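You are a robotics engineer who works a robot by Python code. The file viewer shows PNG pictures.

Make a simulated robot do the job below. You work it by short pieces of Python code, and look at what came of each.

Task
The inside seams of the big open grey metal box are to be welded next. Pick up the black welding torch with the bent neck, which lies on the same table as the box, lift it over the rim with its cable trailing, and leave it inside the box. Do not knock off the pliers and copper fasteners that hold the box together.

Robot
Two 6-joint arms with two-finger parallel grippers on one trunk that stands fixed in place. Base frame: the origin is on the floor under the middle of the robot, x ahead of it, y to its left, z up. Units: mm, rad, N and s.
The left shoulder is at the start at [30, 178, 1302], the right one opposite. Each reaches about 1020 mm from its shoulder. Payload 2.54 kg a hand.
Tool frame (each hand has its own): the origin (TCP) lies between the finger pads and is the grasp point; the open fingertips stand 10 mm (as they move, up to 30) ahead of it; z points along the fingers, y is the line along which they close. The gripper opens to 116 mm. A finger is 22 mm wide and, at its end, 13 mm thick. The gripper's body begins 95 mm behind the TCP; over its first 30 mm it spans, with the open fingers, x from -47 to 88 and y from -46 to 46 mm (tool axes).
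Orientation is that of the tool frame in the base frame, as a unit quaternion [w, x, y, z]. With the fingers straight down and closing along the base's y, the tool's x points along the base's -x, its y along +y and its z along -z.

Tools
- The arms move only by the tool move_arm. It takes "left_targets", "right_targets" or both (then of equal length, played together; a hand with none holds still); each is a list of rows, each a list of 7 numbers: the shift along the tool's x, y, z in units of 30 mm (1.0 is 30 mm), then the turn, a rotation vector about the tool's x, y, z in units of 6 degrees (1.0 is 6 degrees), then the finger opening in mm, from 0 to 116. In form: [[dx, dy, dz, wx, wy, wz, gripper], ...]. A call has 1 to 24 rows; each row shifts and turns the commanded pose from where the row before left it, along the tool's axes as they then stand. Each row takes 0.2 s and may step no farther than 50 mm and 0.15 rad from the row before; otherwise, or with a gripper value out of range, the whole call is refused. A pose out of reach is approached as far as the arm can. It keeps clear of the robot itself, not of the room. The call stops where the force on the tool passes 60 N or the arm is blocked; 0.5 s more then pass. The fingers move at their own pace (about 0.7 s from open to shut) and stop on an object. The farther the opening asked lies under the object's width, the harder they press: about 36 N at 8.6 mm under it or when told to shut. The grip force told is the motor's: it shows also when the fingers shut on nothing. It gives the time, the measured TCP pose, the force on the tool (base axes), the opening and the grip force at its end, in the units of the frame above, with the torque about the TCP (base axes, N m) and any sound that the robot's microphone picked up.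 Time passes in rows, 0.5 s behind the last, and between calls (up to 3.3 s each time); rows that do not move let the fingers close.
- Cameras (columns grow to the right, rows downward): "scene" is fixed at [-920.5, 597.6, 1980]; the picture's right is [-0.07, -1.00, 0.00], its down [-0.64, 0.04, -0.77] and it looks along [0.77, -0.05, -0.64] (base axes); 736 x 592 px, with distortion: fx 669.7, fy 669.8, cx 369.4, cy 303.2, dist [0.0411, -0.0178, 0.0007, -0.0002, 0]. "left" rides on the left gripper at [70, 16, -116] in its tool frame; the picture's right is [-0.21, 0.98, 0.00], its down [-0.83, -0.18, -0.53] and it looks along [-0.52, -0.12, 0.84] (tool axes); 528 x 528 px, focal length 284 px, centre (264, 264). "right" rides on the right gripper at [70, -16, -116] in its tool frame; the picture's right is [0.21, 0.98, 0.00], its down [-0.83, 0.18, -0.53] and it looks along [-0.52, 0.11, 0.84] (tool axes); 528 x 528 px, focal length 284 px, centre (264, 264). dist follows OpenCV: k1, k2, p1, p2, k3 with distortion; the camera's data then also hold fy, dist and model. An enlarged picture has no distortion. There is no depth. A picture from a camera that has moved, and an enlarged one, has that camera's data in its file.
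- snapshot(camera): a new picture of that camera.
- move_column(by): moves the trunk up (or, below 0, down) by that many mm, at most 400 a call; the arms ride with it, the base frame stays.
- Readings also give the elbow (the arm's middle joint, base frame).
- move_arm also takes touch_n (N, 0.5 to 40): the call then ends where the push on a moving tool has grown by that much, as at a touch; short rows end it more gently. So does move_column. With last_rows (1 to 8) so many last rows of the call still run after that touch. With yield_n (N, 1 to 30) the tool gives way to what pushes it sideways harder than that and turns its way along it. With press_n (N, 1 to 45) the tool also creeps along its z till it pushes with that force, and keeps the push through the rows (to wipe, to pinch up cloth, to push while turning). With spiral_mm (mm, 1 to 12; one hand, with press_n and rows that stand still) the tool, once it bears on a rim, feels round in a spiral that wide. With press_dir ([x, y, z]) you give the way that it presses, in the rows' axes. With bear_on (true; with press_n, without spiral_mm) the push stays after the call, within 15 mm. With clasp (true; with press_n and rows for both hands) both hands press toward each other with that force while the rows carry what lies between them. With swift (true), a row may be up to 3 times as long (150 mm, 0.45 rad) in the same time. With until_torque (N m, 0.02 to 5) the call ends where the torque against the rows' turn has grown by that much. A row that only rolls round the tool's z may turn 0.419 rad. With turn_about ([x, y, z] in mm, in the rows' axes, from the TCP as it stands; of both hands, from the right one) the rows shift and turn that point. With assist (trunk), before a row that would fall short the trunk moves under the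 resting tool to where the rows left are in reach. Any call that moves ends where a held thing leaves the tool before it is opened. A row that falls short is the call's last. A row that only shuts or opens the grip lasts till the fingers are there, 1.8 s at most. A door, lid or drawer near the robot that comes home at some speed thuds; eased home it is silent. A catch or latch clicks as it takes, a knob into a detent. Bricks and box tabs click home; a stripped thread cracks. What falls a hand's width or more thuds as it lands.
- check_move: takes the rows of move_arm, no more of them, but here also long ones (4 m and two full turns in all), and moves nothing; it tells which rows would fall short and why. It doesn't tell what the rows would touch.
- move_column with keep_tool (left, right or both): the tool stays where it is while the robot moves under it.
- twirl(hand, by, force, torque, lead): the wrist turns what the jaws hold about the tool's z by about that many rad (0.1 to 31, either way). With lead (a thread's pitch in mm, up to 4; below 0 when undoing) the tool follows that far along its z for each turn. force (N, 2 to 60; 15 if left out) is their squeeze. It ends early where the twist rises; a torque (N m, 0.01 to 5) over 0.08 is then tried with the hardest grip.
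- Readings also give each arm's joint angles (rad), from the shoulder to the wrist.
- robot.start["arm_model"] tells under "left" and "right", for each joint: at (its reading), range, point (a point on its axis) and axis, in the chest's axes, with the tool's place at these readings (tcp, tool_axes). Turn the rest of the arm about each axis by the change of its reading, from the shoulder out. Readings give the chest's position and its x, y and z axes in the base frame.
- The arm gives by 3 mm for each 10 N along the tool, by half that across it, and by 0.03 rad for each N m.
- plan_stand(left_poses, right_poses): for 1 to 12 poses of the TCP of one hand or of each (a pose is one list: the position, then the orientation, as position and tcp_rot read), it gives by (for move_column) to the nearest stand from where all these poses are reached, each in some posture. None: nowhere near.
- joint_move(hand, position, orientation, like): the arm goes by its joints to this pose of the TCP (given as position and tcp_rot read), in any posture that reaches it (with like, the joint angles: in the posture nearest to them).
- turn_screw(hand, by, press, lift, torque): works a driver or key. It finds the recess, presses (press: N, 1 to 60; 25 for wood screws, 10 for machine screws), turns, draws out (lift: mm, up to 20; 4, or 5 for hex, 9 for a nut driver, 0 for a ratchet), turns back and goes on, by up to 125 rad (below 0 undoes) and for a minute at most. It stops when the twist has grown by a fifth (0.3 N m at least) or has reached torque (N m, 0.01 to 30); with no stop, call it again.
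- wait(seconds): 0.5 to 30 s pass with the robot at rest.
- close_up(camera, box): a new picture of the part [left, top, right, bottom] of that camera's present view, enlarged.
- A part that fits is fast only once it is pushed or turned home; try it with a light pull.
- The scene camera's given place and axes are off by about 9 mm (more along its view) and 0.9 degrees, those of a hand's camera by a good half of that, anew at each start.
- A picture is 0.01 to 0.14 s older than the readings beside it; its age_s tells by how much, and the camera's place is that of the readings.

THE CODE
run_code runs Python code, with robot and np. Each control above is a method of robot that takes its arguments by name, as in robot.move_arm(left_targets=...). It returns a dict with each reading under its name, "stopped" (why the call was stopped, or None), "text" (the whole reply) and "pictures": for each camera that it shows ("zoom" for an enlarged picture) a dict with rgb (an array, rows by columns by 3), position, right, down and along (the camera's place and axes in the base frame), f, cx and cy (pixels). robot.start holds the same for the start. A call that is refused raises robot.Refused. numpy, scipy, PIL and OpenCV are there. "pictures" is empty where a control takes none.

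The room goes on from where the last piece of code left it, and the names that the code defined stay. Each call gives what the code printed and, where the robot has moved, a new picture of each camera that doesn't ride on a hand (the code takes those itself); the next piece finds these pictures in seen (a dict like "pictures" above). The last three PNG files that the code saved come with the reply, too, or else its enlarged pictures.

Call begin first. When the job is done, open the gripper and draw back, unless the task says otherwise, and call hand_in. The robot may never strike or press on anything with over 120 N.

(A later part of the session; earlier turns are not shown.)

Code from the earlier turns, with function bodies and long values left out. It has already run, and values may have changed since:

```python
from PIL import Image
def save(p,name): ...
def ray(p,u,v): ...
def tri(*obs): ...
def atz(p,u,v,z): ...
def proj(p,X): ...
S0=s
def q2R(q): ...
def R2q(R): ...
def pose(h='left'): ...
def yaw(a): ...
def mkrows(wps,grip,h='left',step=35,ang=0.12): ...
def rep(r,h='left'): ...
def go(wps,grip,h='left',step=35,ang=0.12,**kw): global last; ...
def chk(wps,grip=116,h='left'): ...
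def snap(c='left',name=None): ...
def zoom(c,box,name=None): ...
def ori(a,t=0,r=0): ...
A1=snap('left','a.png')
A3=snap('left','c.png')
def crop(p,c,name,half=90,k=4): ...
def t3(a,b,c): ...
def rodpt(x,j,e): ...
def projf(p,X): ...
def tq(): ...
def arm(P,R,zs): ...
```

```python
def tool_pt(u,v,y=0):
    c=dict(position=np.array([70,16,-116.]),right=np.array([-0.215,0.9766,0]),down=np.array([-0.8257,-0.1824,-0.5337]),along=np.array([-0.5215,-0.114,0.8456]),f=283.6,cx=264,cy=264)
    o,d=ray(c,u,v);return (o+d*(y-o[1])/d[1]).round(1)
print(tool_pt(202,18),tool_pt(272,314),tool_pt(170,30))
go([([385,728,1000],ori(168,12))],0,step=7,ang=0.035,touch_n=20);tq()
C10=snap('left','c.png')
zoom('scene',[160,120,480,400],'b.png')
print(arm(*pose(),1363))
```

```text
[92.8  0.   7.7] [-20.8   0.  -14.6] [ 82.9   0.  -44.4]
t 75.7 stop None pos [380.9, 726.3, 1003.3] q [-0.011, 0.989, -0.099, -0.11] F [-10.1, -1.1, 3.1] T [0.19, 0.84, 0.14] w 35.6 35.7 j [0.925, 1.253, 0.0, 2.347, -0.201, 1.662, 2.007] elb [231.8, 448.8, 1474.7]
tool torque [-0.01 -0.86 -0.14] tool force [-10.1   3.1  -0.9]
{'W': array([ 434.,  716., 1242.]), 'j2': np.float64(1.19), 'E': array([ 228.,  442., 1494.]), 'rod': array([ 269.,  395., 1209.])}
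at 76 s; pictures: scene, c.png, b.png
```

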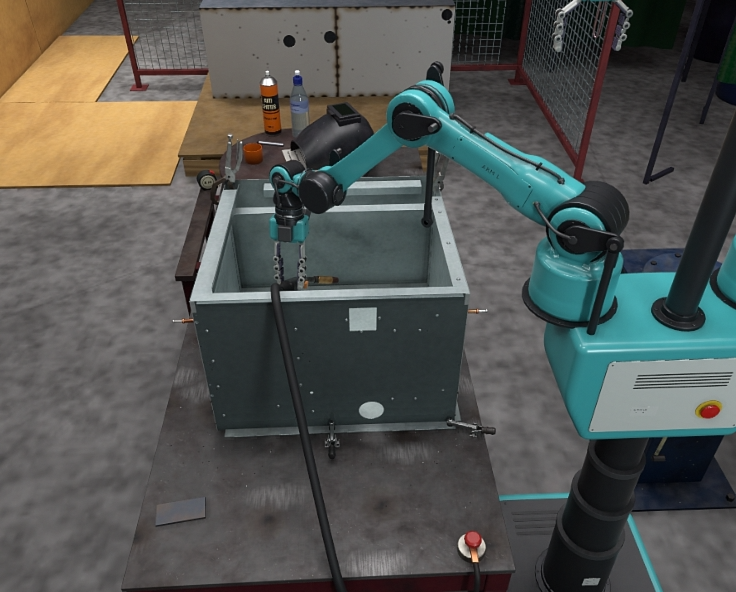

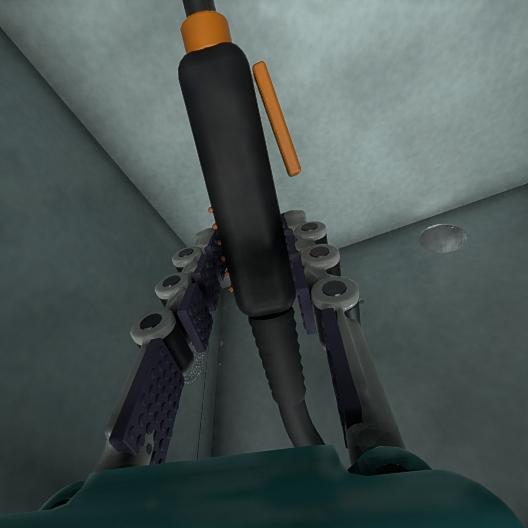

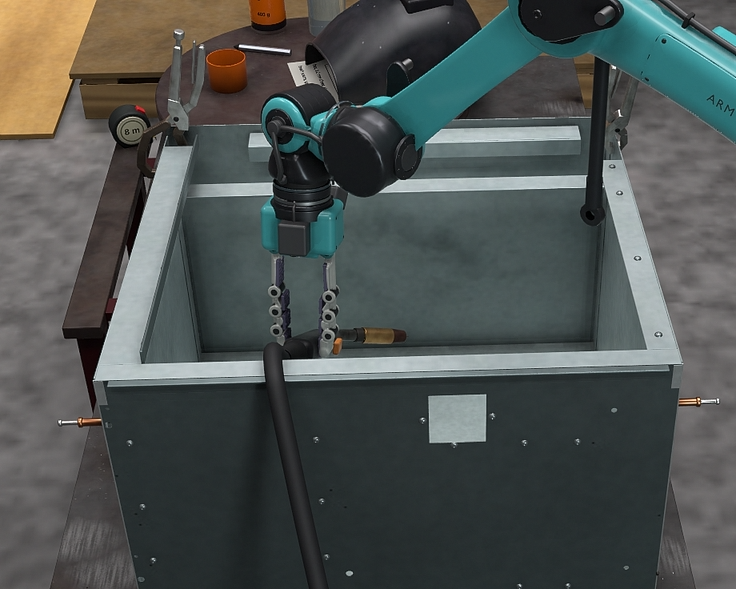

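```python
def tipfrom(px,dist=262):
    p,R=pose();c=p+R.apply([0,0,15]);o,d=ray(S0,*px);b=d@(c-o);h=np.sqrt(max(0,b*b-(np.sum((c-o)**2)-dist**2)));return (o+d*(b+h)).round()
print(tipfrom((337,280)))
go([([378,735,945],ori(168,10))],0,step=5,ang=0.035,touch_n=12);tq()
C11=snap('left','c.png')
zoom('scene',[160,120,480,400],'b.png')
```

```text
[547. 584. 849.]
t 78.6 stop None pos [379.4, 736.6, 946.6] q [-0.01, 0.991, -0.104, -0.083] F [-7.5, -1.0, 2.5] T [0.2, 0.69, 0.13] w 35.6 36.2 j [0.953, 1.381, 0.0, 2.391, -0.155, 1.632, 1.974] elb [231.3, 459.2, 1430.9]
tool torque [ 0.03 -0.72 -0.14] tool force [-7.4  2.5 -1.3]
at 79 s; pictures: scene, c.png, b.png
```

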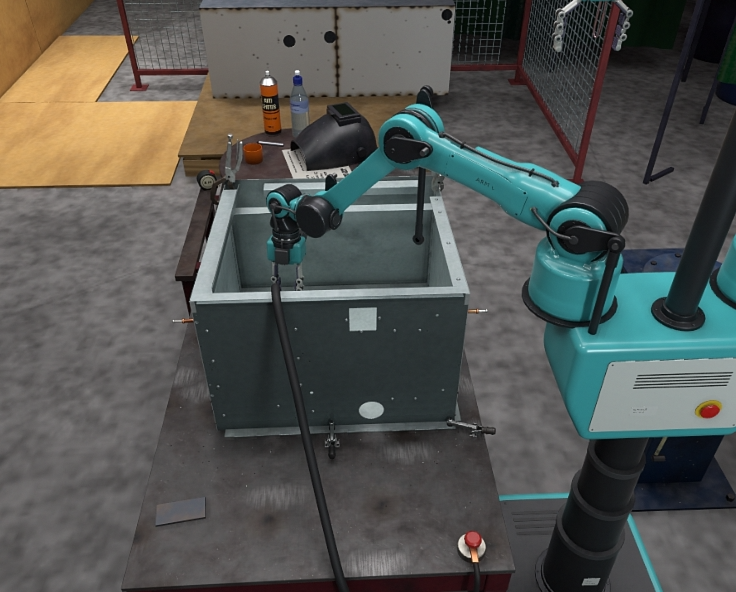

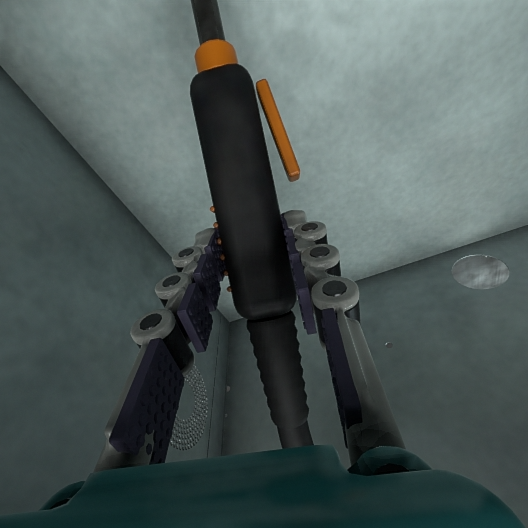

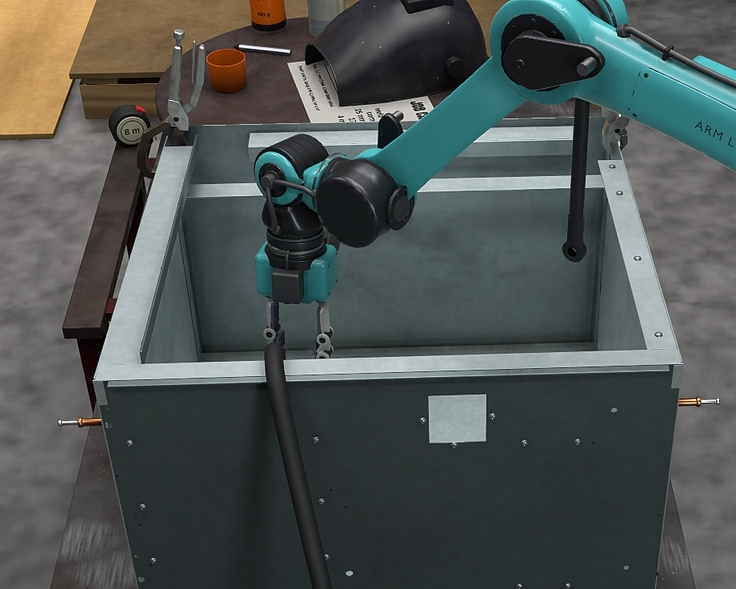

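```python
last=robot.move_column(by=-30,touch_n=10);rep(last);tq()
p,R=pose()
go([([362,738,p[2]-6],ori(168,11))],0,step=4,ang=0.035,touch_n=12);tq()
last=robot.move_column(by=-30,touch_n=10);rep(last);tq()
C12=snap('left','c.png')
zoom('scene',[160,120,480,400],'b.png')
```

```text
t 80.6 stop the force on the tool changed by as much as was asked; the commanded pose is now the measured one pos [380.0, 736.7, 942.9] q [-0.008, 0.991, -0.104, -0.081] F [-4.1, -0.9, 1.4] T [-0.08, 0.36, 0.0] w 35.6 35.8 j [0.958, 1.372, 0.0, 2.386, -0.148, 1.635, 1.972] elb [228.8, 461.6, 1426.0]
tool torque [-0.15 -0.34  0.02] tool force [-4.   1.7 -0.8]
t 82.6 stop None pos [361.1, 737.6, 938.3] q [-0.009, 0.99, -0.104, -0.092] F [0.1, 0.6, 1.1] T [-0.34, -0.37, 0.06] w 35.6 36.4 j [0.974, 1.37, 0.0, 2.419, -0.171, 1.637, 1.955] elb [223.9, 464.3, 1426.8]
tool torque [-0.26  0.43 -0.01] tool force [-0.2 -0.6 -1.1]
t 84.1 stop the force on the tool changed by as much as was asked; the commanded pose is now the measured one pos [358.6, 739.0, 935.2] q [-0.009, 0.99, -0.098, -0.103] F [-1.5, -0.4, 1.8] T [-0.29, -0.04, 0.07] w 35.6 35.5 j [0.97, 1.379, 0.0, 2.414, -0.188, 1.649, 1.967] elb [229.6, 463.8, 1425.2]
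tool torque [-0.28  0.1  -0.01] tool force [-1.7  0.7 -1.5]
at 84 s; pictures: scene, c.png, b.png
```

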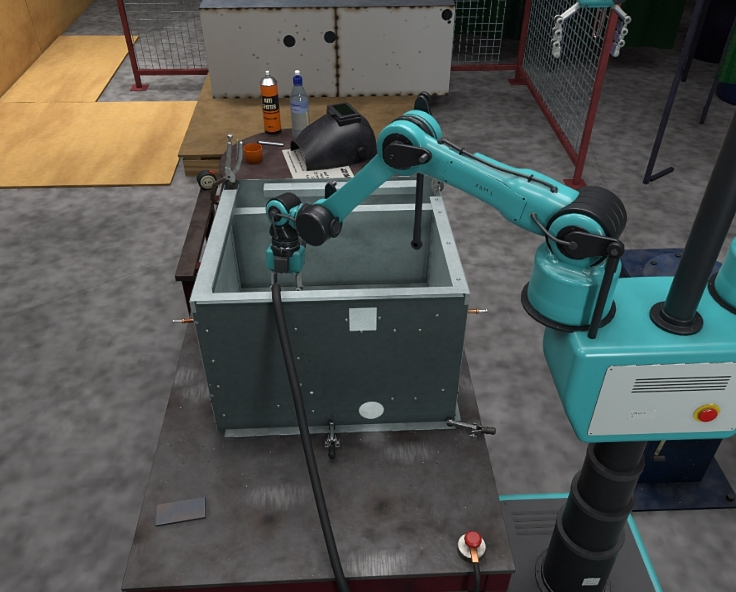

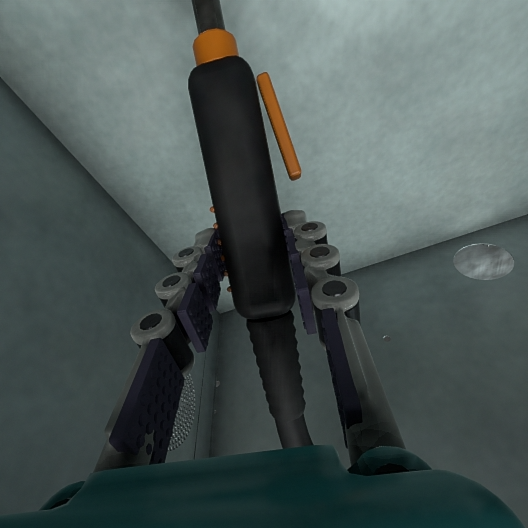

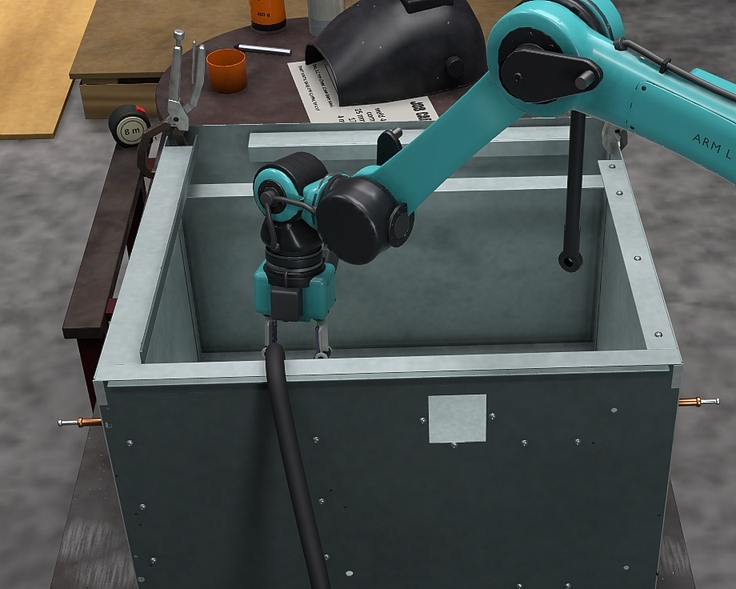

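```python
def colk(by):
    global last
    last=robot.move_column(by=by,keep_tool='left');rep(last);print('chest',last['chest position'],'rod',rodpt([-13,62,-285],last['left_joint angles'][0],last['left_elbow']).round())
colk(-45);tq()
go([([344,741,912],ori(168,11)),([331,744,888],ori(168,11))],0,step=4,ang=0.035,touch_n=18);tq()
C13=snap('left','c.png')
zoom('scene',[160,120,480,400],'b.png')
```

```text
t 85.5 stop None pos [358.1, 738.6, 935.6] q [-0.011, 0.99, -0.098, -0.103] F [-2.2, 0.3, -1.3] T [-0.18, 0.01, 0.05] w 35.6 36.2 j [0.969, 1.271, 0.0, 2.381, -0.19, 1.646, 1.969] elb [221.2, 457.9, 1413.4]
chest [2.7, 3.5, 1309.3] rod [ 265.  412. 1128.]
tool torque [-0.18  0.03 -0.01] tool force [-1.9  0.1  1.7]
t 87.3 stop stopped in row 7 (left hand): the force on the tool changed by as much as was asked; the commanded pose now lies on the row's line, as far along as the tool got pos [351.6, 741.0, 926.7] q [-0.001, 0.99, -0.094, -0.102] F [-2.5, -0.7, 2.3] T [-0.42, -0.09, -0.09] w 35.9 36.1 j [0.984, 1.292, 0.0, 2.382, -0.182, 1.66, 1.96] elb [217.3, 462.0, 1408.1]
tool torque [-0.37  0.17  0.17] tool force [-2.7  1.2 -1.8]
at 88 s; pictures: scene, c.png, b.png
```

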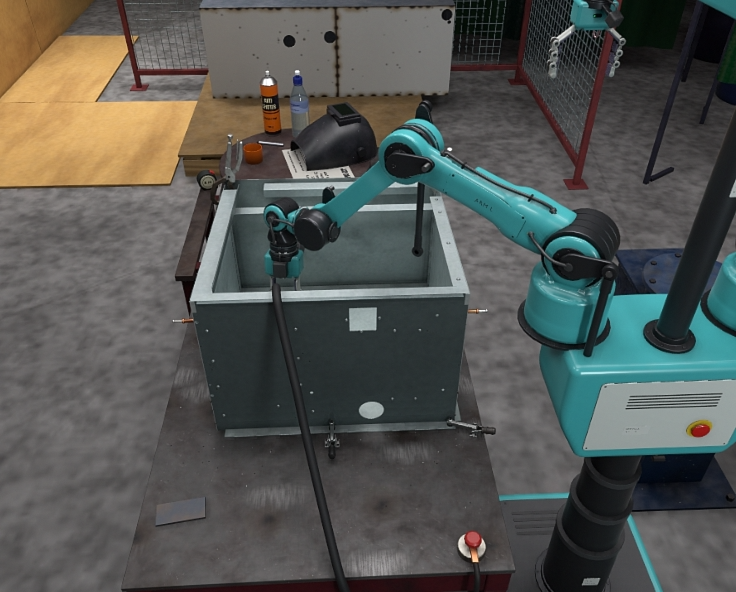

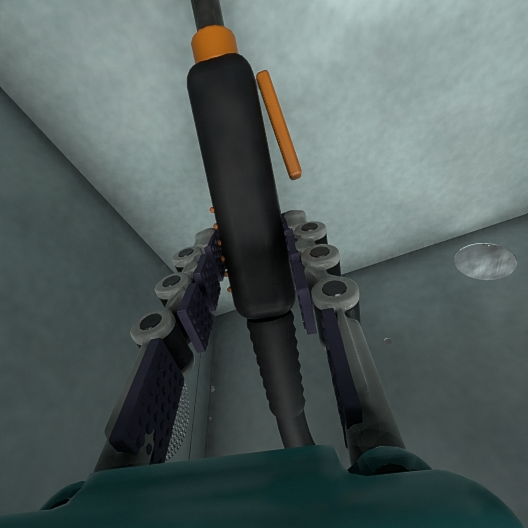

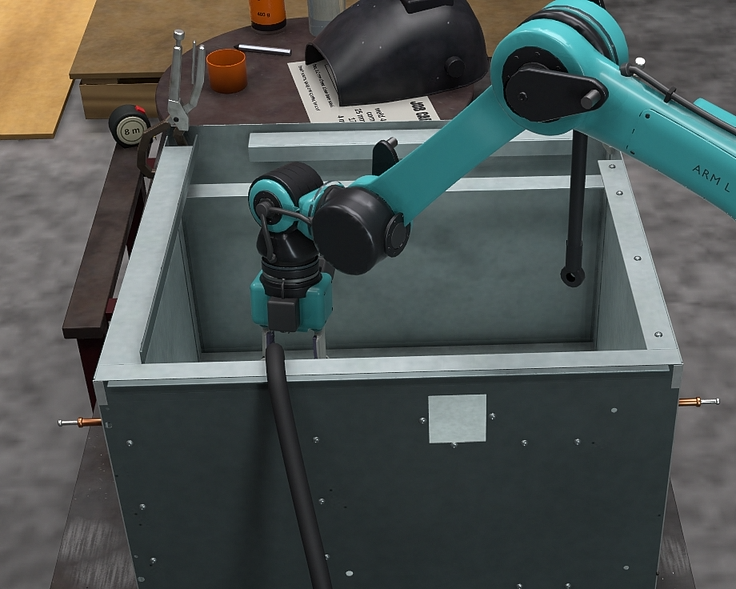

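```python
def depth(p,X): return (np.array(X)-p['position'])@p['along']
print('collar dia',83/4*depth(A1,[-29.4,687.5,770])/283.6,86/4*depth(A3,[-29.4,687.5,770])/283.6)
for i in range(4):
    p,R=pose()
    go([(p+[-8,1.7,-7],ori(168,11))],0,step=3,ang=0.035,touch_n=18);tq()
C13=snap('left','c.png')
```

```text
collar dia 24.589496297602253 24.687269622708037
t 88.9 stop None pos [343.7, 741.7, 924.7] q [-0.012, 0.991, -0.099, -0.09] F [-1.1, -1.1, 8.8] T [-0.46, -0.32, 0.35] w 35.9 36.1 j [0.998, 1.279, 0.0, 2.414, -0.171, 1.63, 1.939] elb [214.5, 464.4, 1412.0]
tool torque [-0.44  0.4  -0.28] tool force [-2.4  1.2 -8.5]
t 90.2 stop None pos [335.4, 743.5, 919.7] q [-0.01, 0.99, -0.099, -0.096] F [-1.8, -2.2, 17.8] T [-0.52, -0.34, 0.69] w 35.9 35.8 j [1.009, 1.292, 0.0, 2.423, -0.18, 1.635, 1.927] elb [211.7, 465.6, 1405.3]
tool torque [-0.57  0.44 -0.59] tool force [ -4.7   2.5 -17.2]
t 91.4 stop None pos [327.8, 743.6, 913.8] q [-0.011, 0.99, -0.101, -0.096] F [-1.3, -1.6, 20.3] T [-0.39, -0.34, 0.95] w 35.9 36.1 j [1.019, 1.299, 0.0, 2.435, -0.182, 1.635, 1.915] elb [207.4, 468.5, 1403.3]
tool torque [-0.49  0.41 -0.87] tool force [ -4.8   1.8 -19.7]
t 92.6 stop None pos [320.6, 745.6, 907.8] q [-0.009, 0.99, -0.103, -0.096] F [-0.1, -2.7, 20.2] T [-0.48, -0.26, 0.85] w 36.7 35.7 j [1.031, 1.312, 0.0, 2.445, -0.182, 1.637, 1.899] elb [204.4, 471.4, 1399.6]
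tool torque [-0.57  0.35 -0.75] tool force [ -3.4   2.7 -19.9]
at 93 s; pictures: scene, c.png
```

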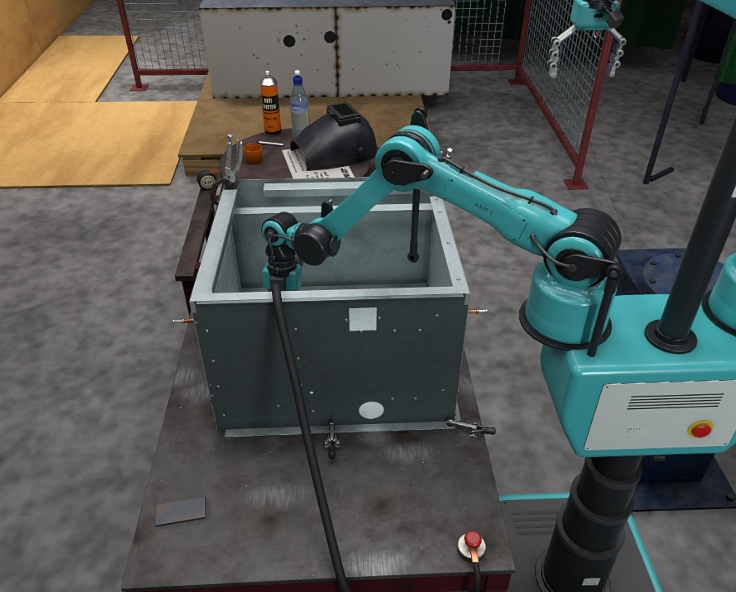

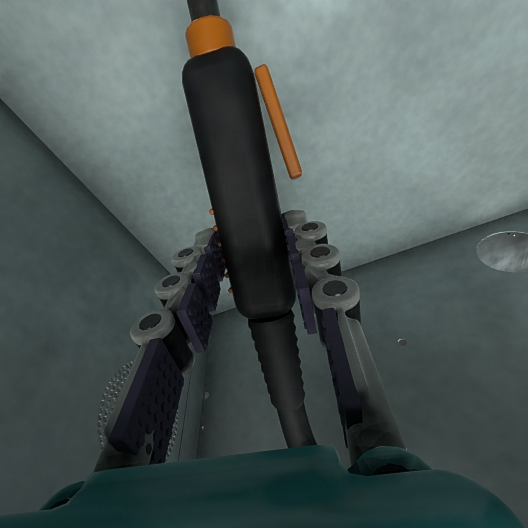

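```python
last=robot.move_column(by=45);rep(last);tq()
go([([370,735,965],ori(174,6))],0,step=5,ang=0.03,touch_n=18);tq()
go([([435,728,965],ori(177,2))],0,step=5,ang=0.03,touch_n=20);tq()
print('rod',rodpt([-13,62,-285],last['left_joint angles'][0],last['left_elbow']).round())
C14=snap('left','c.png')
zoom('scene',[160,120,480,400],'b.png')
```

```text
t 94.4 stop None pos [319.2, 748.9, 943.1] q [-0.014, 0.988, -0.114, -0.102] F [0.8, -0.1, -4.0] T [0.09, 0.4, 0.01] w 35.9 35.7 j [1.028, 1.316, 0.0, 2.463, -0.197, 1.627, 1.878] elb [207.6, 468.5, 1438.7]
tool torque [-0.01 -0.41 -0.01] tool force [ 1.6 -0.1  3.8]
t 97.4 stop None pos [367.9, 735.2, 967.1] q [-0.001, 0.997, -0.054, -0.049] F [-3.9, 0.2, 0.6] T [0.04, 0.68, -0.02] w 35.5 35.7 j [0.993, 1.274, 0.0, 2.403, -0.087, 1.613, 2.037] elb [213.1, 458.9, 1453.6]
tool torque [-0.03 -0.68  0.02] tool force [-3.9  0.2 -0.2]
t 100.6 stop None pos [432.0, 727.9, 966.0] q [0.001, 0.999, -0.029, -0.017] F [-10.0, 0.1, 1.0] T [0.01, 0.59, -0.04] w 35.5 35.4 j [0.93, 1.332, 0.0, 2.316, -0.024, 1.59, 2.155] elb [237.7, 450.7, 1435.0]
tool torque [-0.02 -0.59  0.04] tool force [-10.    0.5  -0.7]
rod [ 280.  403. 1150.]
at 101 s; pictures: scene, c.png, b.png
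```

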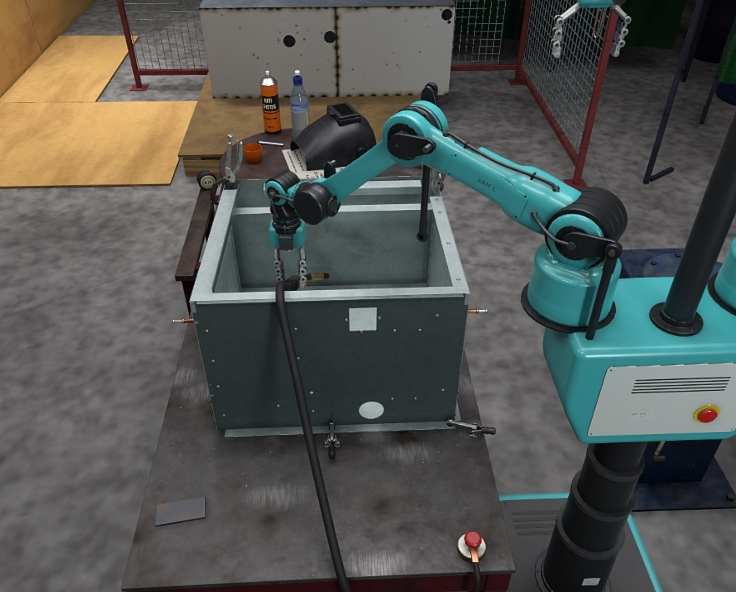

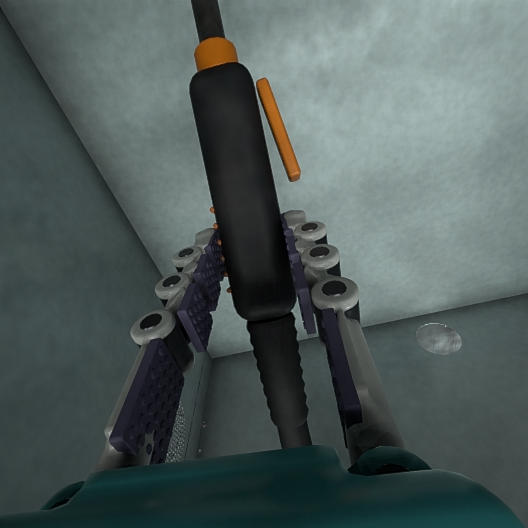

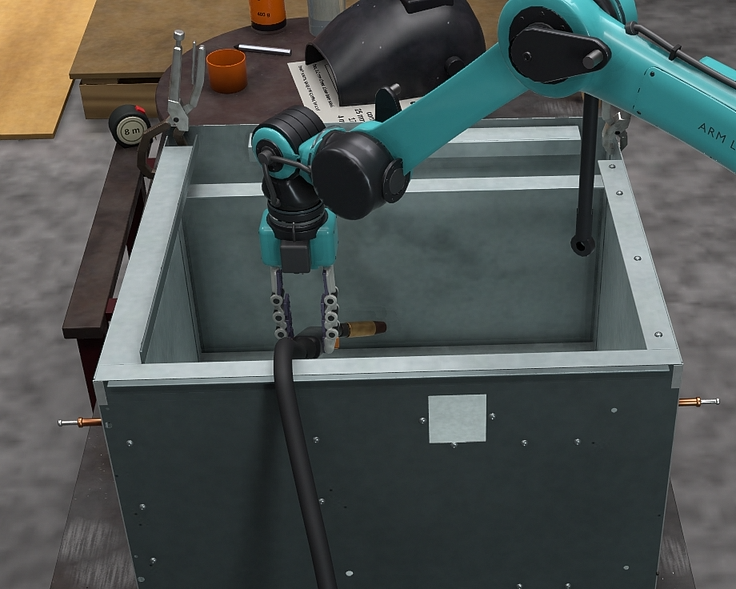

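```python
print('tip',tipfrom((328,276)),tipfrom((328,276),275))
for i in range(3):
    last=robot.move_column(by=-22,touch_n=14);rep(last);tq()
    if last['stopped']: break
C15=snap('left','c.png')
zoom('scene',[160,120,480,400],'b.png')
```

```text
tip [618. 609. 811.] [629. 609. 802.]
t 103.2 stop None pos [434.3, 727.2, 945.4] q [0.001, 0.999, -0.029, -0.017] F [-8.0, 0.8, 1.3] T [0.01, 0.67, -0.06] w 35.5 36.3 j [0.929, 1.339, 0.0, 2.318, -0.024, 1.592, 2.155] elb [236.8, 453.8, 1417.6]
tool torque [-0.03 -0.67  0.06] tool force [-8.1 -0.3 -1. ]
t 105.3 stop None pos [432.7, 728.0, 924.1] q [0.002, 0.999, -0.028, -0.02] F [-10.3, 0.4, 4.3] T [0.05, 0.82, 0.0] w 35.5 35.9 j [0.927, 1.339, 0.0, 2.313, -0.03, 1.593, 2.159] elb [235.9, 452.2, 1391.9]
tool torque [ 0.   -0.82 -0.  ] tool force [-10.5   0.2  -3.9]
t 107.3 stop None pos [432.9, 727.9, 904.6] q [0.005, 1.0, -0.026, -0.006] F [-10.2, 0.7, 12.9] T [-0.47, -0.07, -0.03] w 35.5 35.7 j [0.937, 1.325, 0.0, 2.316, -0.003, 1.585, 2.154] elb [231.7, 452.5, 1372.1]
tool torque [-0.47  0.09  0.04] tool force [-10.4  -0.  -12.8]
at 107 s; pictures: scene, c.png, b.png
```

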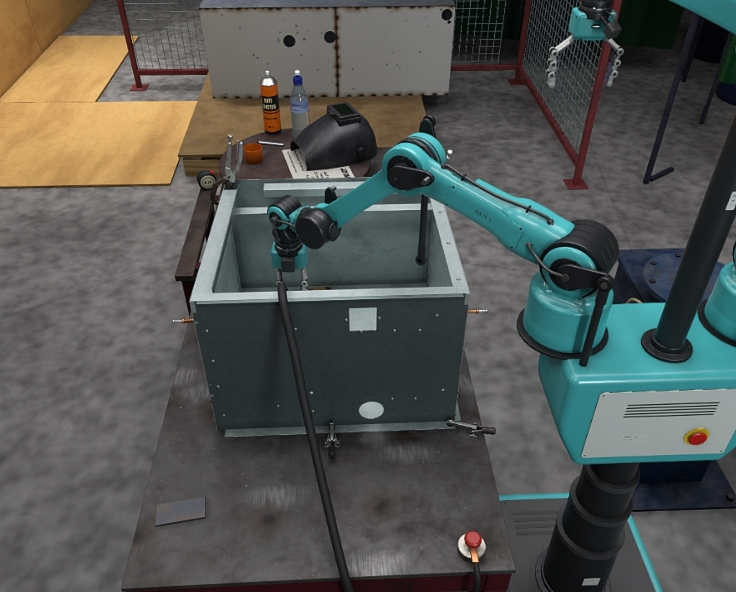

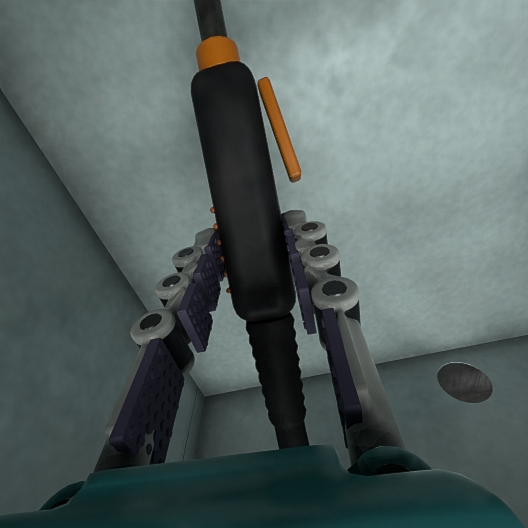

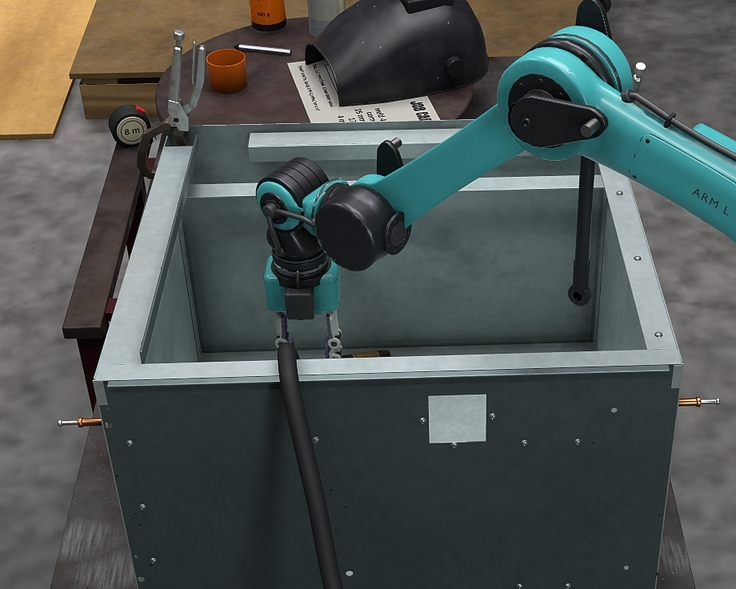

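```python
RP=ori(177,2)
go([([422,728,887],RP)],0,step=3,ang=0.03,touch_n=22);tq()
go([([412,728,870],RP)],0,step=3,ang=0.03,touch_n=22);tq()
C16=snap('left','c.png')
```

```text
t 109.2 stop None pos [422.7, 727.2, 888.5] q [0.004, 1.0, -0.021, -0.01] F [-6.7, 0.7, 13.2] T [-0.48, -0.39, 0.22] w 35.8 36.1 j [0.946, 1.349, 0.0, 2.349, -0.01, 1.588, 2.154] elb [233.0, 456.9, 1365.4]
tool torque [-0.47  0.41 -0.21] tool force [ -7.   -0.3 -13.1]
t 111.2 stop None pos [412.4, 728.6, 870.3] q [0.002, 0.999, -0.027, -0.017] F [-4.2, -0.7, 16.1] T [-0.71, -0.43, 0.3] w 35.8 35.7 j [0.955, 1.382, 0.0, 2.375, -0.024, 1.592, 2.135] elb [232.1, 462.2, 1353.6]
tool torque [-0.7   0.47 -0.27] tool force [ -4.7   1.  -15.9]
at 111 s; pictures: scene, c.png
```

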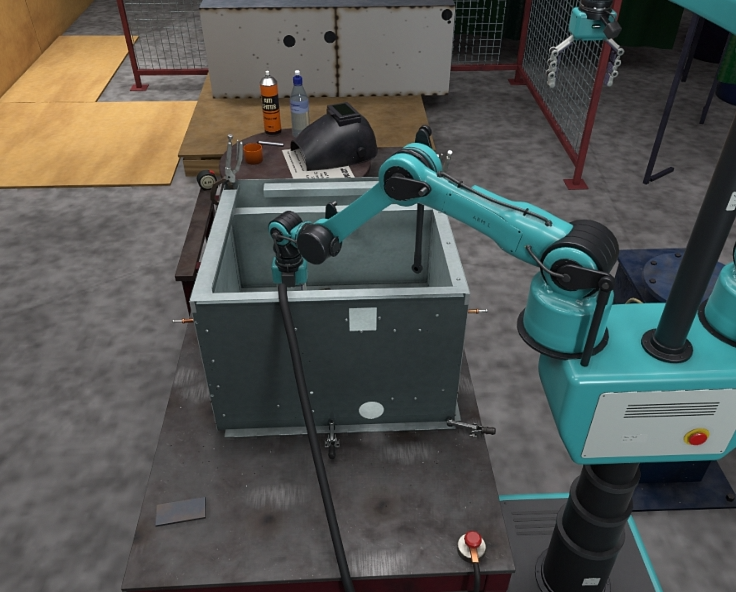

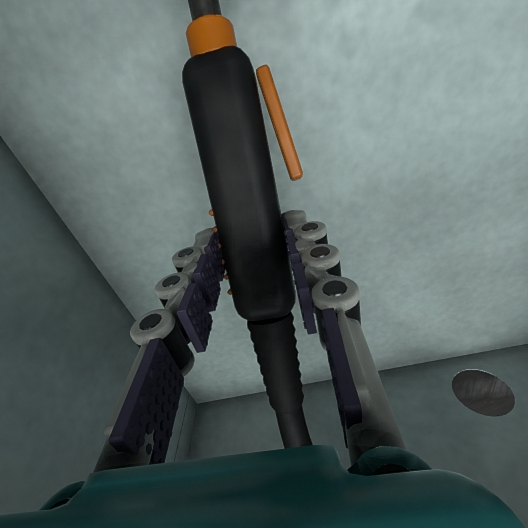

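```python
colk(-50);tq()
go([([406,728,852],RP)],0,step=3,ang=0.03,touch_n=22);tq()
go([([401,728,834],RP)],0,step=3,ang=0.03,touch_n=22);tq()
C17=snap('left','c.png')
zoom('scene',[160,120,560,400],'b.png')
```

```text
t 112.8 stop None pos [411.4, 727.9, 871.8] q [0.001, 1.0, -0.026, -0.018] F [-4.4, -1.0, 15.5] T [-0.65, -0.39, 0.3] w 35.8 35.4 j [0.955, 1.265, 0.0, 2.337, -0.028, 1.592, 2.136] elb [227.1, 451.8, 1345.0]
chest [1.5, 1.7, 1236.0] rod [ 270.  405. 1060.]
tool torque [-0.64  0.42 -0.28] tool force [ -4.9   1.3 -15.3]
t 114.9 stop None pos [405.2, 729.2, 851.0] q [0.001, 0.999, -0.028, -0.02] F [-6.7, 0.8, 18.4] T [-0.79, -0.36, 0.22] w 35.8 35.7 j [0.962, 1.304, 0.0, 2.361, -0.031, 1.593, 2.122] elb [224.5, 457.3, 1329.0]
tool torque [-0.78  0.4  -0.19] tool force [ -7.5  -0.4 -18.1]
t 116.8 stop None pos [400.1, 728.0, 834.1] q [0.0, 0.999, -0.027, -0.017] F [-7.5, 0.9, 20.8] T [-0.85, -0.36, 0.16] w 35.8 36.2 j [0.969, 1.335, 0.0, 2.389, -0.028, 1.59, 2.119] elb [224.6, 460.4, 1320.2]
tool torque [-0.83  0.41 -0.13] tool force [ -8.2  -0.5 -20.5]
at 117 s; pictures: scene, c.png, b.png
```

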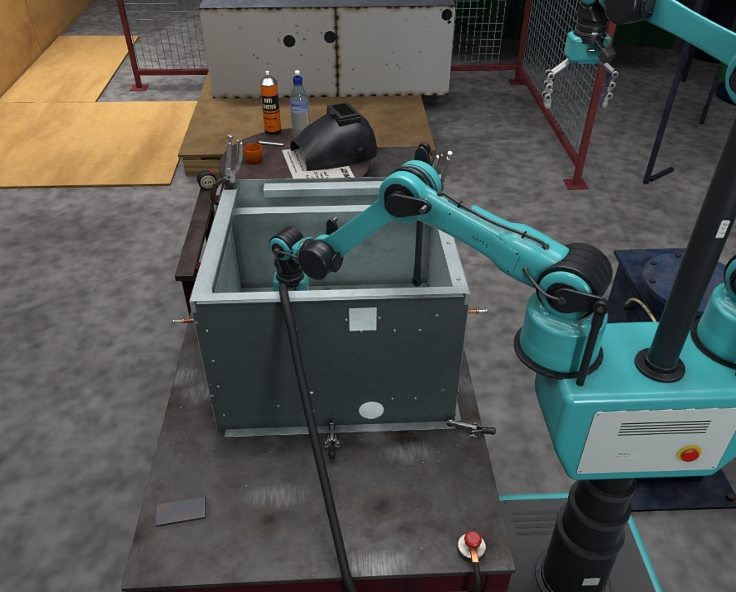

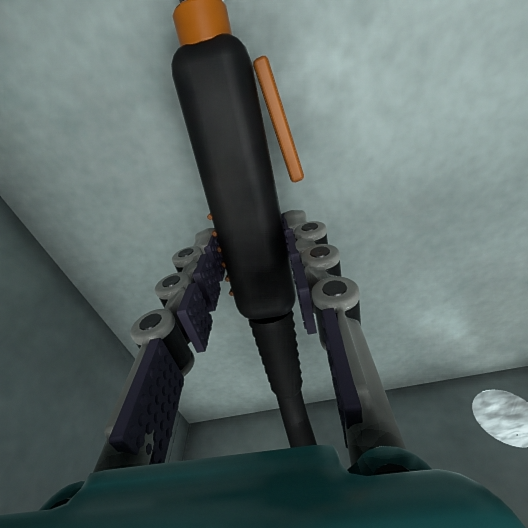

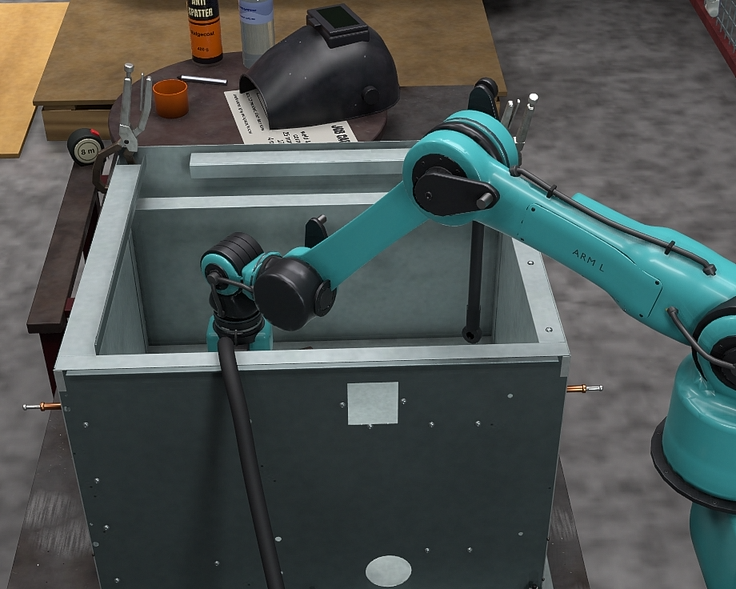

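```python
go([([397,728,816],RP)],0,step=3,ang=0.03,touch_n=18);tq()
go([([394,728,802],RP)],0,step=3,ang=0.03,touch_n=15);tq()
go([([393,728,786],RP)],0,step=2,ang=0.03,touch_n=10);tq()
C18=snap('left','c.png')
```

```text
t 118.6 stop None pos [397.8, 729.3, 816.7] q [-0.002, 0.999, -0.028, -0.016] F [-5.7, 0.5, 19.0] T [-0.76, -0.4, 0.08] w 35.8 35.1 j [0.972, 1.372, 0.0, 2.414, -0.028, 1.583, 2.112] elb [227.7, 463.6, 1308.7]
tool torque [-0.74  0.44 -0.06] tool force [ -6.3  -0.2 -18.8]
t 120.4 stop None pos [395.9, 727.2, 801.6] q [-0.003, 1.0, -0.027, -0.015] F [-1.2, -1.5, 20.4] T [-0.52, -0.41, 0.0] w 35.8 35.8 j [0.974, 1.401, 0.0, 2.433, -0.028, 1.581, 2.112] elb [228.6, 467.5, 1299.7]
tool torque [-0.5   0.44  0.01] tool force [ -1.7   1.5 -20.4]
t 122.7 stop stopped in row 8 (left hand): the force on the tool changed by as much as was asked; the commanded pose now lies on the row's line, as far along as the tool got pos [393.9, 728.9, 795.0] q [-0.007, 0.999, -0.029, -0.02] F [-2.8, 0.8, 1.8] T [-0.08, 0.6, -0.02] w 35.8 35.9 j [0.972, 1.412, 0.0, 2.445, -0.04, 1.578, 2.11] elb [225.3, 467.0, 1295.4]
  >> left hand out of reach, approached as far as the arm can: row 8 (row 8: joint 2 at its end (1 is at the shoulder); short by 4.0 mm and 0.0 rad)
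tool torque [-0.11 -0.59  0.03] tool force [-2.9 -0.7 -1.7]
at 123 s; pictures: scene, c.png
```

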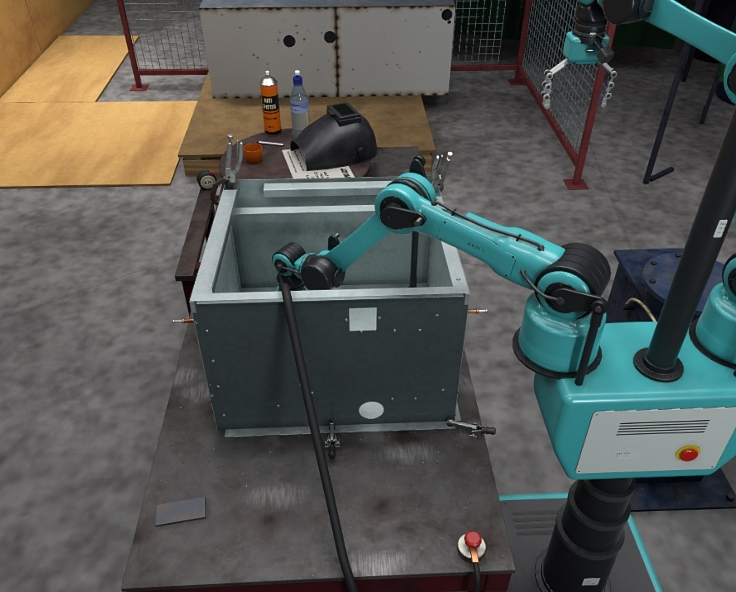

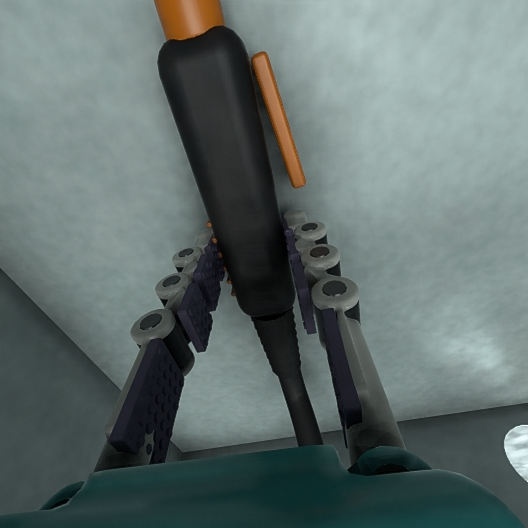

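```python
colk(-20)
go([([345,730,797],RP)],0,step=4,ang=0.03,touch_n=12);tq()
go([([345,730,783],RP)],0,step=1.5,ang=0.03,touch_n=7);tq()
last=robot.wait(seconds=0.6);rep(last);tq()
C19=snap('left','c.png')
```

```text
t 123.7 stop None pos [394.4, 729.0, 795.2] q [-0.007, 0.999, -0.03, -0.02] F [-2.6, 0.4, 1.8] T [-0.05, 0.53, -0.08] w 35.8 35.9 j [0.974, 1.36, 0.0, 2.433, -0.038, 1.576, 2.108] elb [222.1, 464.7, 1292.0]
chest [3.1, 2.0, 1214.7] rod [ 266.  419. 1007.]
t 126.9 stop None pos [345.3, 730.0, 794.6] q [0.0, 1.0, -0.024, -0.016] F [0.7, 0.5, -3.1] T [0.04, 0.19, -0.07] w 35.3 36.7 j [1.044, 1.312, 0.0, 2.51, -0.026, 1.58, 2.049] elb [201.1, 473.8, 1305.8]
tool torque [ 0.03 -0.19  0.07] tool force [ 0.8 -0.5  3.1]
t 128.3 stop stopped in row 4 (left hand): the force on the tool changed by as much as was asked; the commanded pose now lies on the row's line, as far along as the tool got pos [344.0, 730.5, 793.2] q [-0.003, 1.0, -0.024, -0.011] F [1.3, 0.4, -1.7] T [0.08, 0.11, 0.03] w 35.3 36.2 j [1.045, 1.311, 0.0, 2.519, -0.021, 1.571, 2.047] elb [200.6, 475.1, 1304.9]
tool torque [ 0.07 -0.11 -0.03] tool force [ 1.3 -0.5  1.7]
t 128.9 stop None pos [344.2, 730.5, 793.6] q [-0.004, 1.0, -0.024, -0.012] F [-1.9, -0.2, -1.8] T [0.09, 0.05, -0.03] w 35.3 35.8 j [1.044, 1.311, 0.0, 2.517, -0.024, 1.573, 2.051] elb [201.0, 472.9, 1307.0]
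tool torque [ 0.09 -0.05  0.03] tool force [-1.8  0.3  1.8]
at 129 s; pictures: scene, c.png
```

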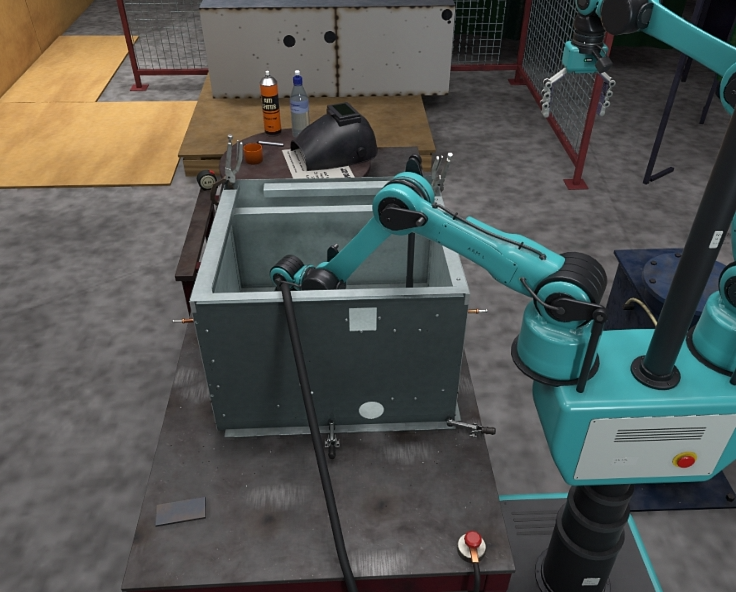

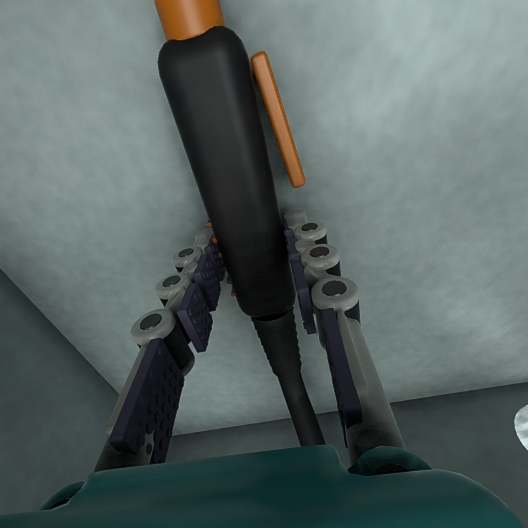

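```python
last=robot.move_arm(left_targets=[[0,0,0,0,0,0,w] for w in (32,36,40,44,50,58,66,70)]);rep(last);tq()
D1=snap('left','a.png')
last=robot.move_column(by=60,touch_n=10);rep(last);tq()
D2=snap('left','b.png')
```

```text
t 131.4 stop None pos [344.6, 729.9, 793.1] q [-0.001, 0.999, -0.028, -0.018] F [0.4, -0.5, 0.0] T [-0.02, 0.05, 0.01] w 69.6 0.9 j [1.04, 1.319, 0.0, 2.51, -0.031, 1.583, 2.046] elb [201.1, 474.1, 1304.3]
tool torque [-0.02 -0.05 -0.01] tool force [ 0.4  0.5 -0. ]
t 135.8 stop None pos [344.2, 729.8, 851.1] q [-0.002, 0.999, -0.027, -0.018] F [-0.2, -0.9, 0.1] T [0.02, 0.02, -0.01] w 69.6 0.0 j [1.042, 1.316, 0.0, 2.51, -0.031, 1.583, 2.044] elb [204.7, 472.7, 1364.3]
tool torque [ 0.02 -0.02  0.01] tool force [-0.2  0.9 -0.1]
at 136 s; pictures: scene, a.png, b.png
```

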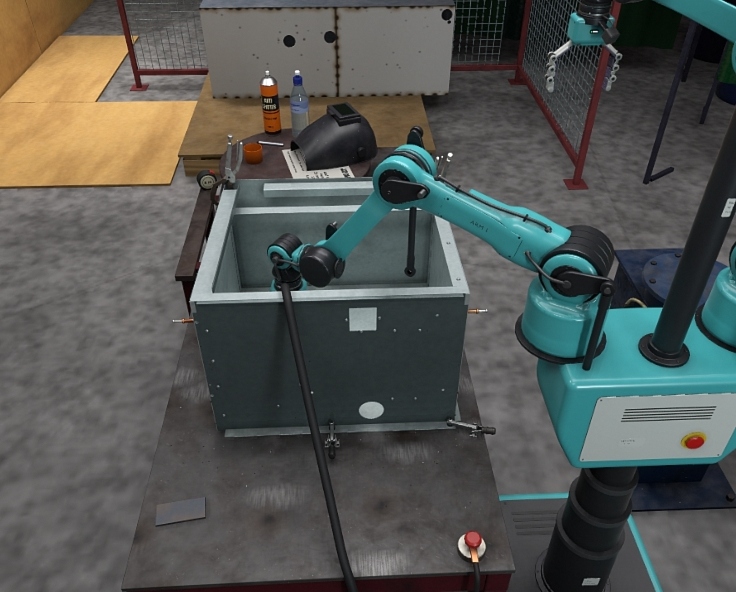

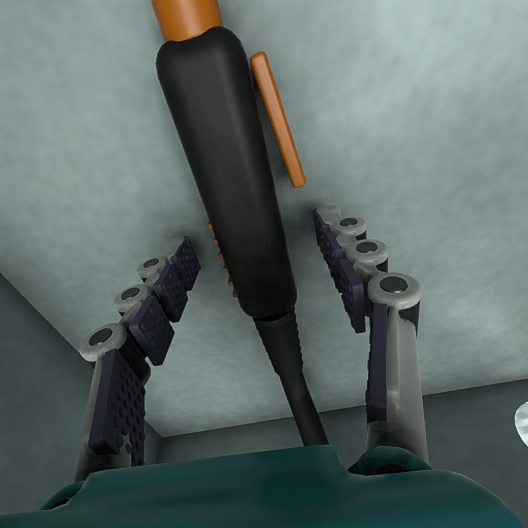

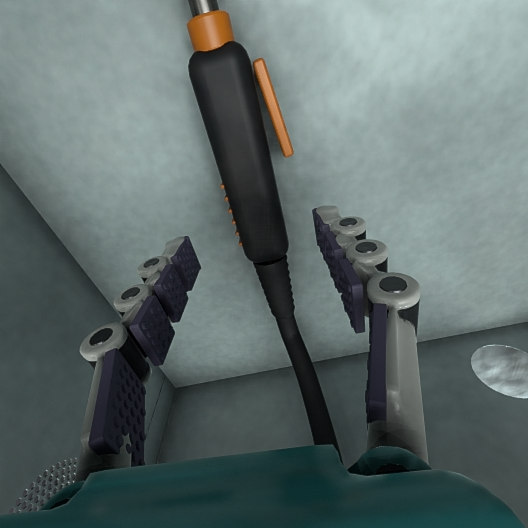

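```python
last=robot.move_column(by=150);rep(last)
D3=snap('left','a.png')
go([([345,725,1200],RP),([345,700,1400],RP)],70,step=20)
D4=snap('left','b.png')
```

```text
t 138.1 stop None pos [344.4, 729.7, 1000.8] q [-0.002, 0.999, -0.027, -0.018] F [-0.8, 0.0, 0.7] T [-0.01, 0.01, 0.05] w 69.6 0.1 j [1.042, 1.323, 0.0, 2.512, -0.031, 1.583, 2.044] elb [203.1, 476.5, 1515.0]
t 142.7 stop None pos [346.4, 700.6, 1403.2] q [-0.002, 0.999, -0.027, -0.018] F [-0.3, -0.3, 0.9] T [-0.01, 0.01, -0.02] w 69.6 0.1 j [1.016, 0.571, 0.0, 1.798, -0.031, 1.585, 2.07] elb [133.5, 341.6, 1724.3]
at 143 s; pictures: scene, a.png, b.png
```

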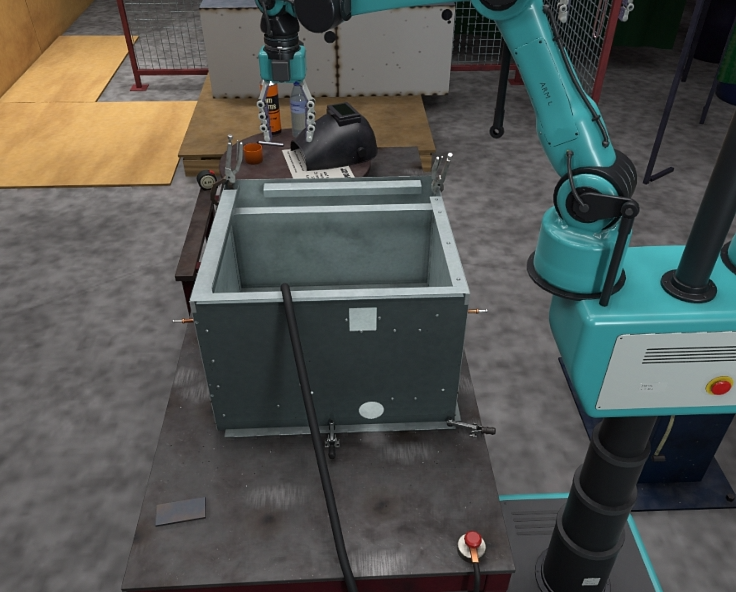

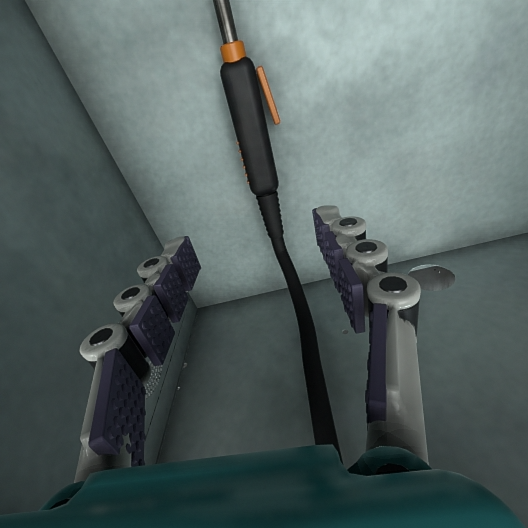

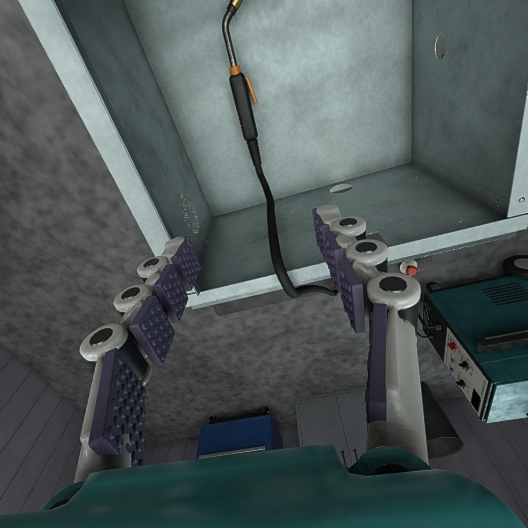

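```python
go([([340,620,1450],ori(177,-22))],116,step=20,ang=0.08)
E1=snap('left')
last=robot.wait(seconds=8);rep(last)
E2=snap('left','a.png')
print('diff',np.abs(E1['rgb'].astype(float)-E2['rgb']).mean())
print('collar',tri((D3,233,52),(D4,235,70),(D2,210,31)),'rear',tri((D3,266,194),(D4,252,140),(D2,270,260)))
go([([200,560,1500],ori(120,0))],116,step=25,ang=0.1)
S1=snap('scene')
a=Image.fromarray(S0['rgb']).crop((140,120,520,592)).resize((570,708));b=Image.fromarray(S1['rgb']).crop((140,120,520,592)).resize((570,708))
im=Image.new('RGB',(1140,708));im.paste(a,(0,0));im.paste(b,(570,0));im.save('b.png')
zoom('scene',[150,110,510,400],'c.png')
```

```text
t 145.2 stop None pos [339.2, 619.7, 1447.8] q [0.007, 0.981, -0.023, 0.191] F [0.1, 0.7, -0.1] T [-0.03, 0.02, 0.0] w 116.1 0.1 j [1.124, 0.23, 0.0, 1.859, 0.361, 1.426, 1.944] elb [63.8, 250.8, 1772.0]
t 153.2 stop None pos [338.9, 619.6, 1447.8] q [0.007, 0.981, -0.023, 0.191] F [-0.1, 1.1, -0.2] T [0.0, 0.02, 0.0] w 116.1 0.2 j [1.124, 0.23, 0.0, 1.859, 0.361, 1.426, 1.944] elb [63.8, 250.8, 1772.0]
diff 5.485442732246709
collar (array([435. , 729.8, 816.5]), [0.9, 2.8, 2.7]) rear (array([288.9, 740.7, 765.2]), [1.1, 1.1, 1.1])
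t 156.1 stop None pos [199.9, 560.6, 1501.4] q [-0.001, 0.866, -0.499, 0.001] F [0.3, 0.7, 0.0] T [0.04, 0.02, 0.0] w 116.1 0.1 j [1.161, -0.031, 0.0, 1.663, 0.003, 1.566, 0.932] elb [24.7, 167.6, 1780.9]
at 156 s; pictures: scene, a.png, b.png, c.png
```

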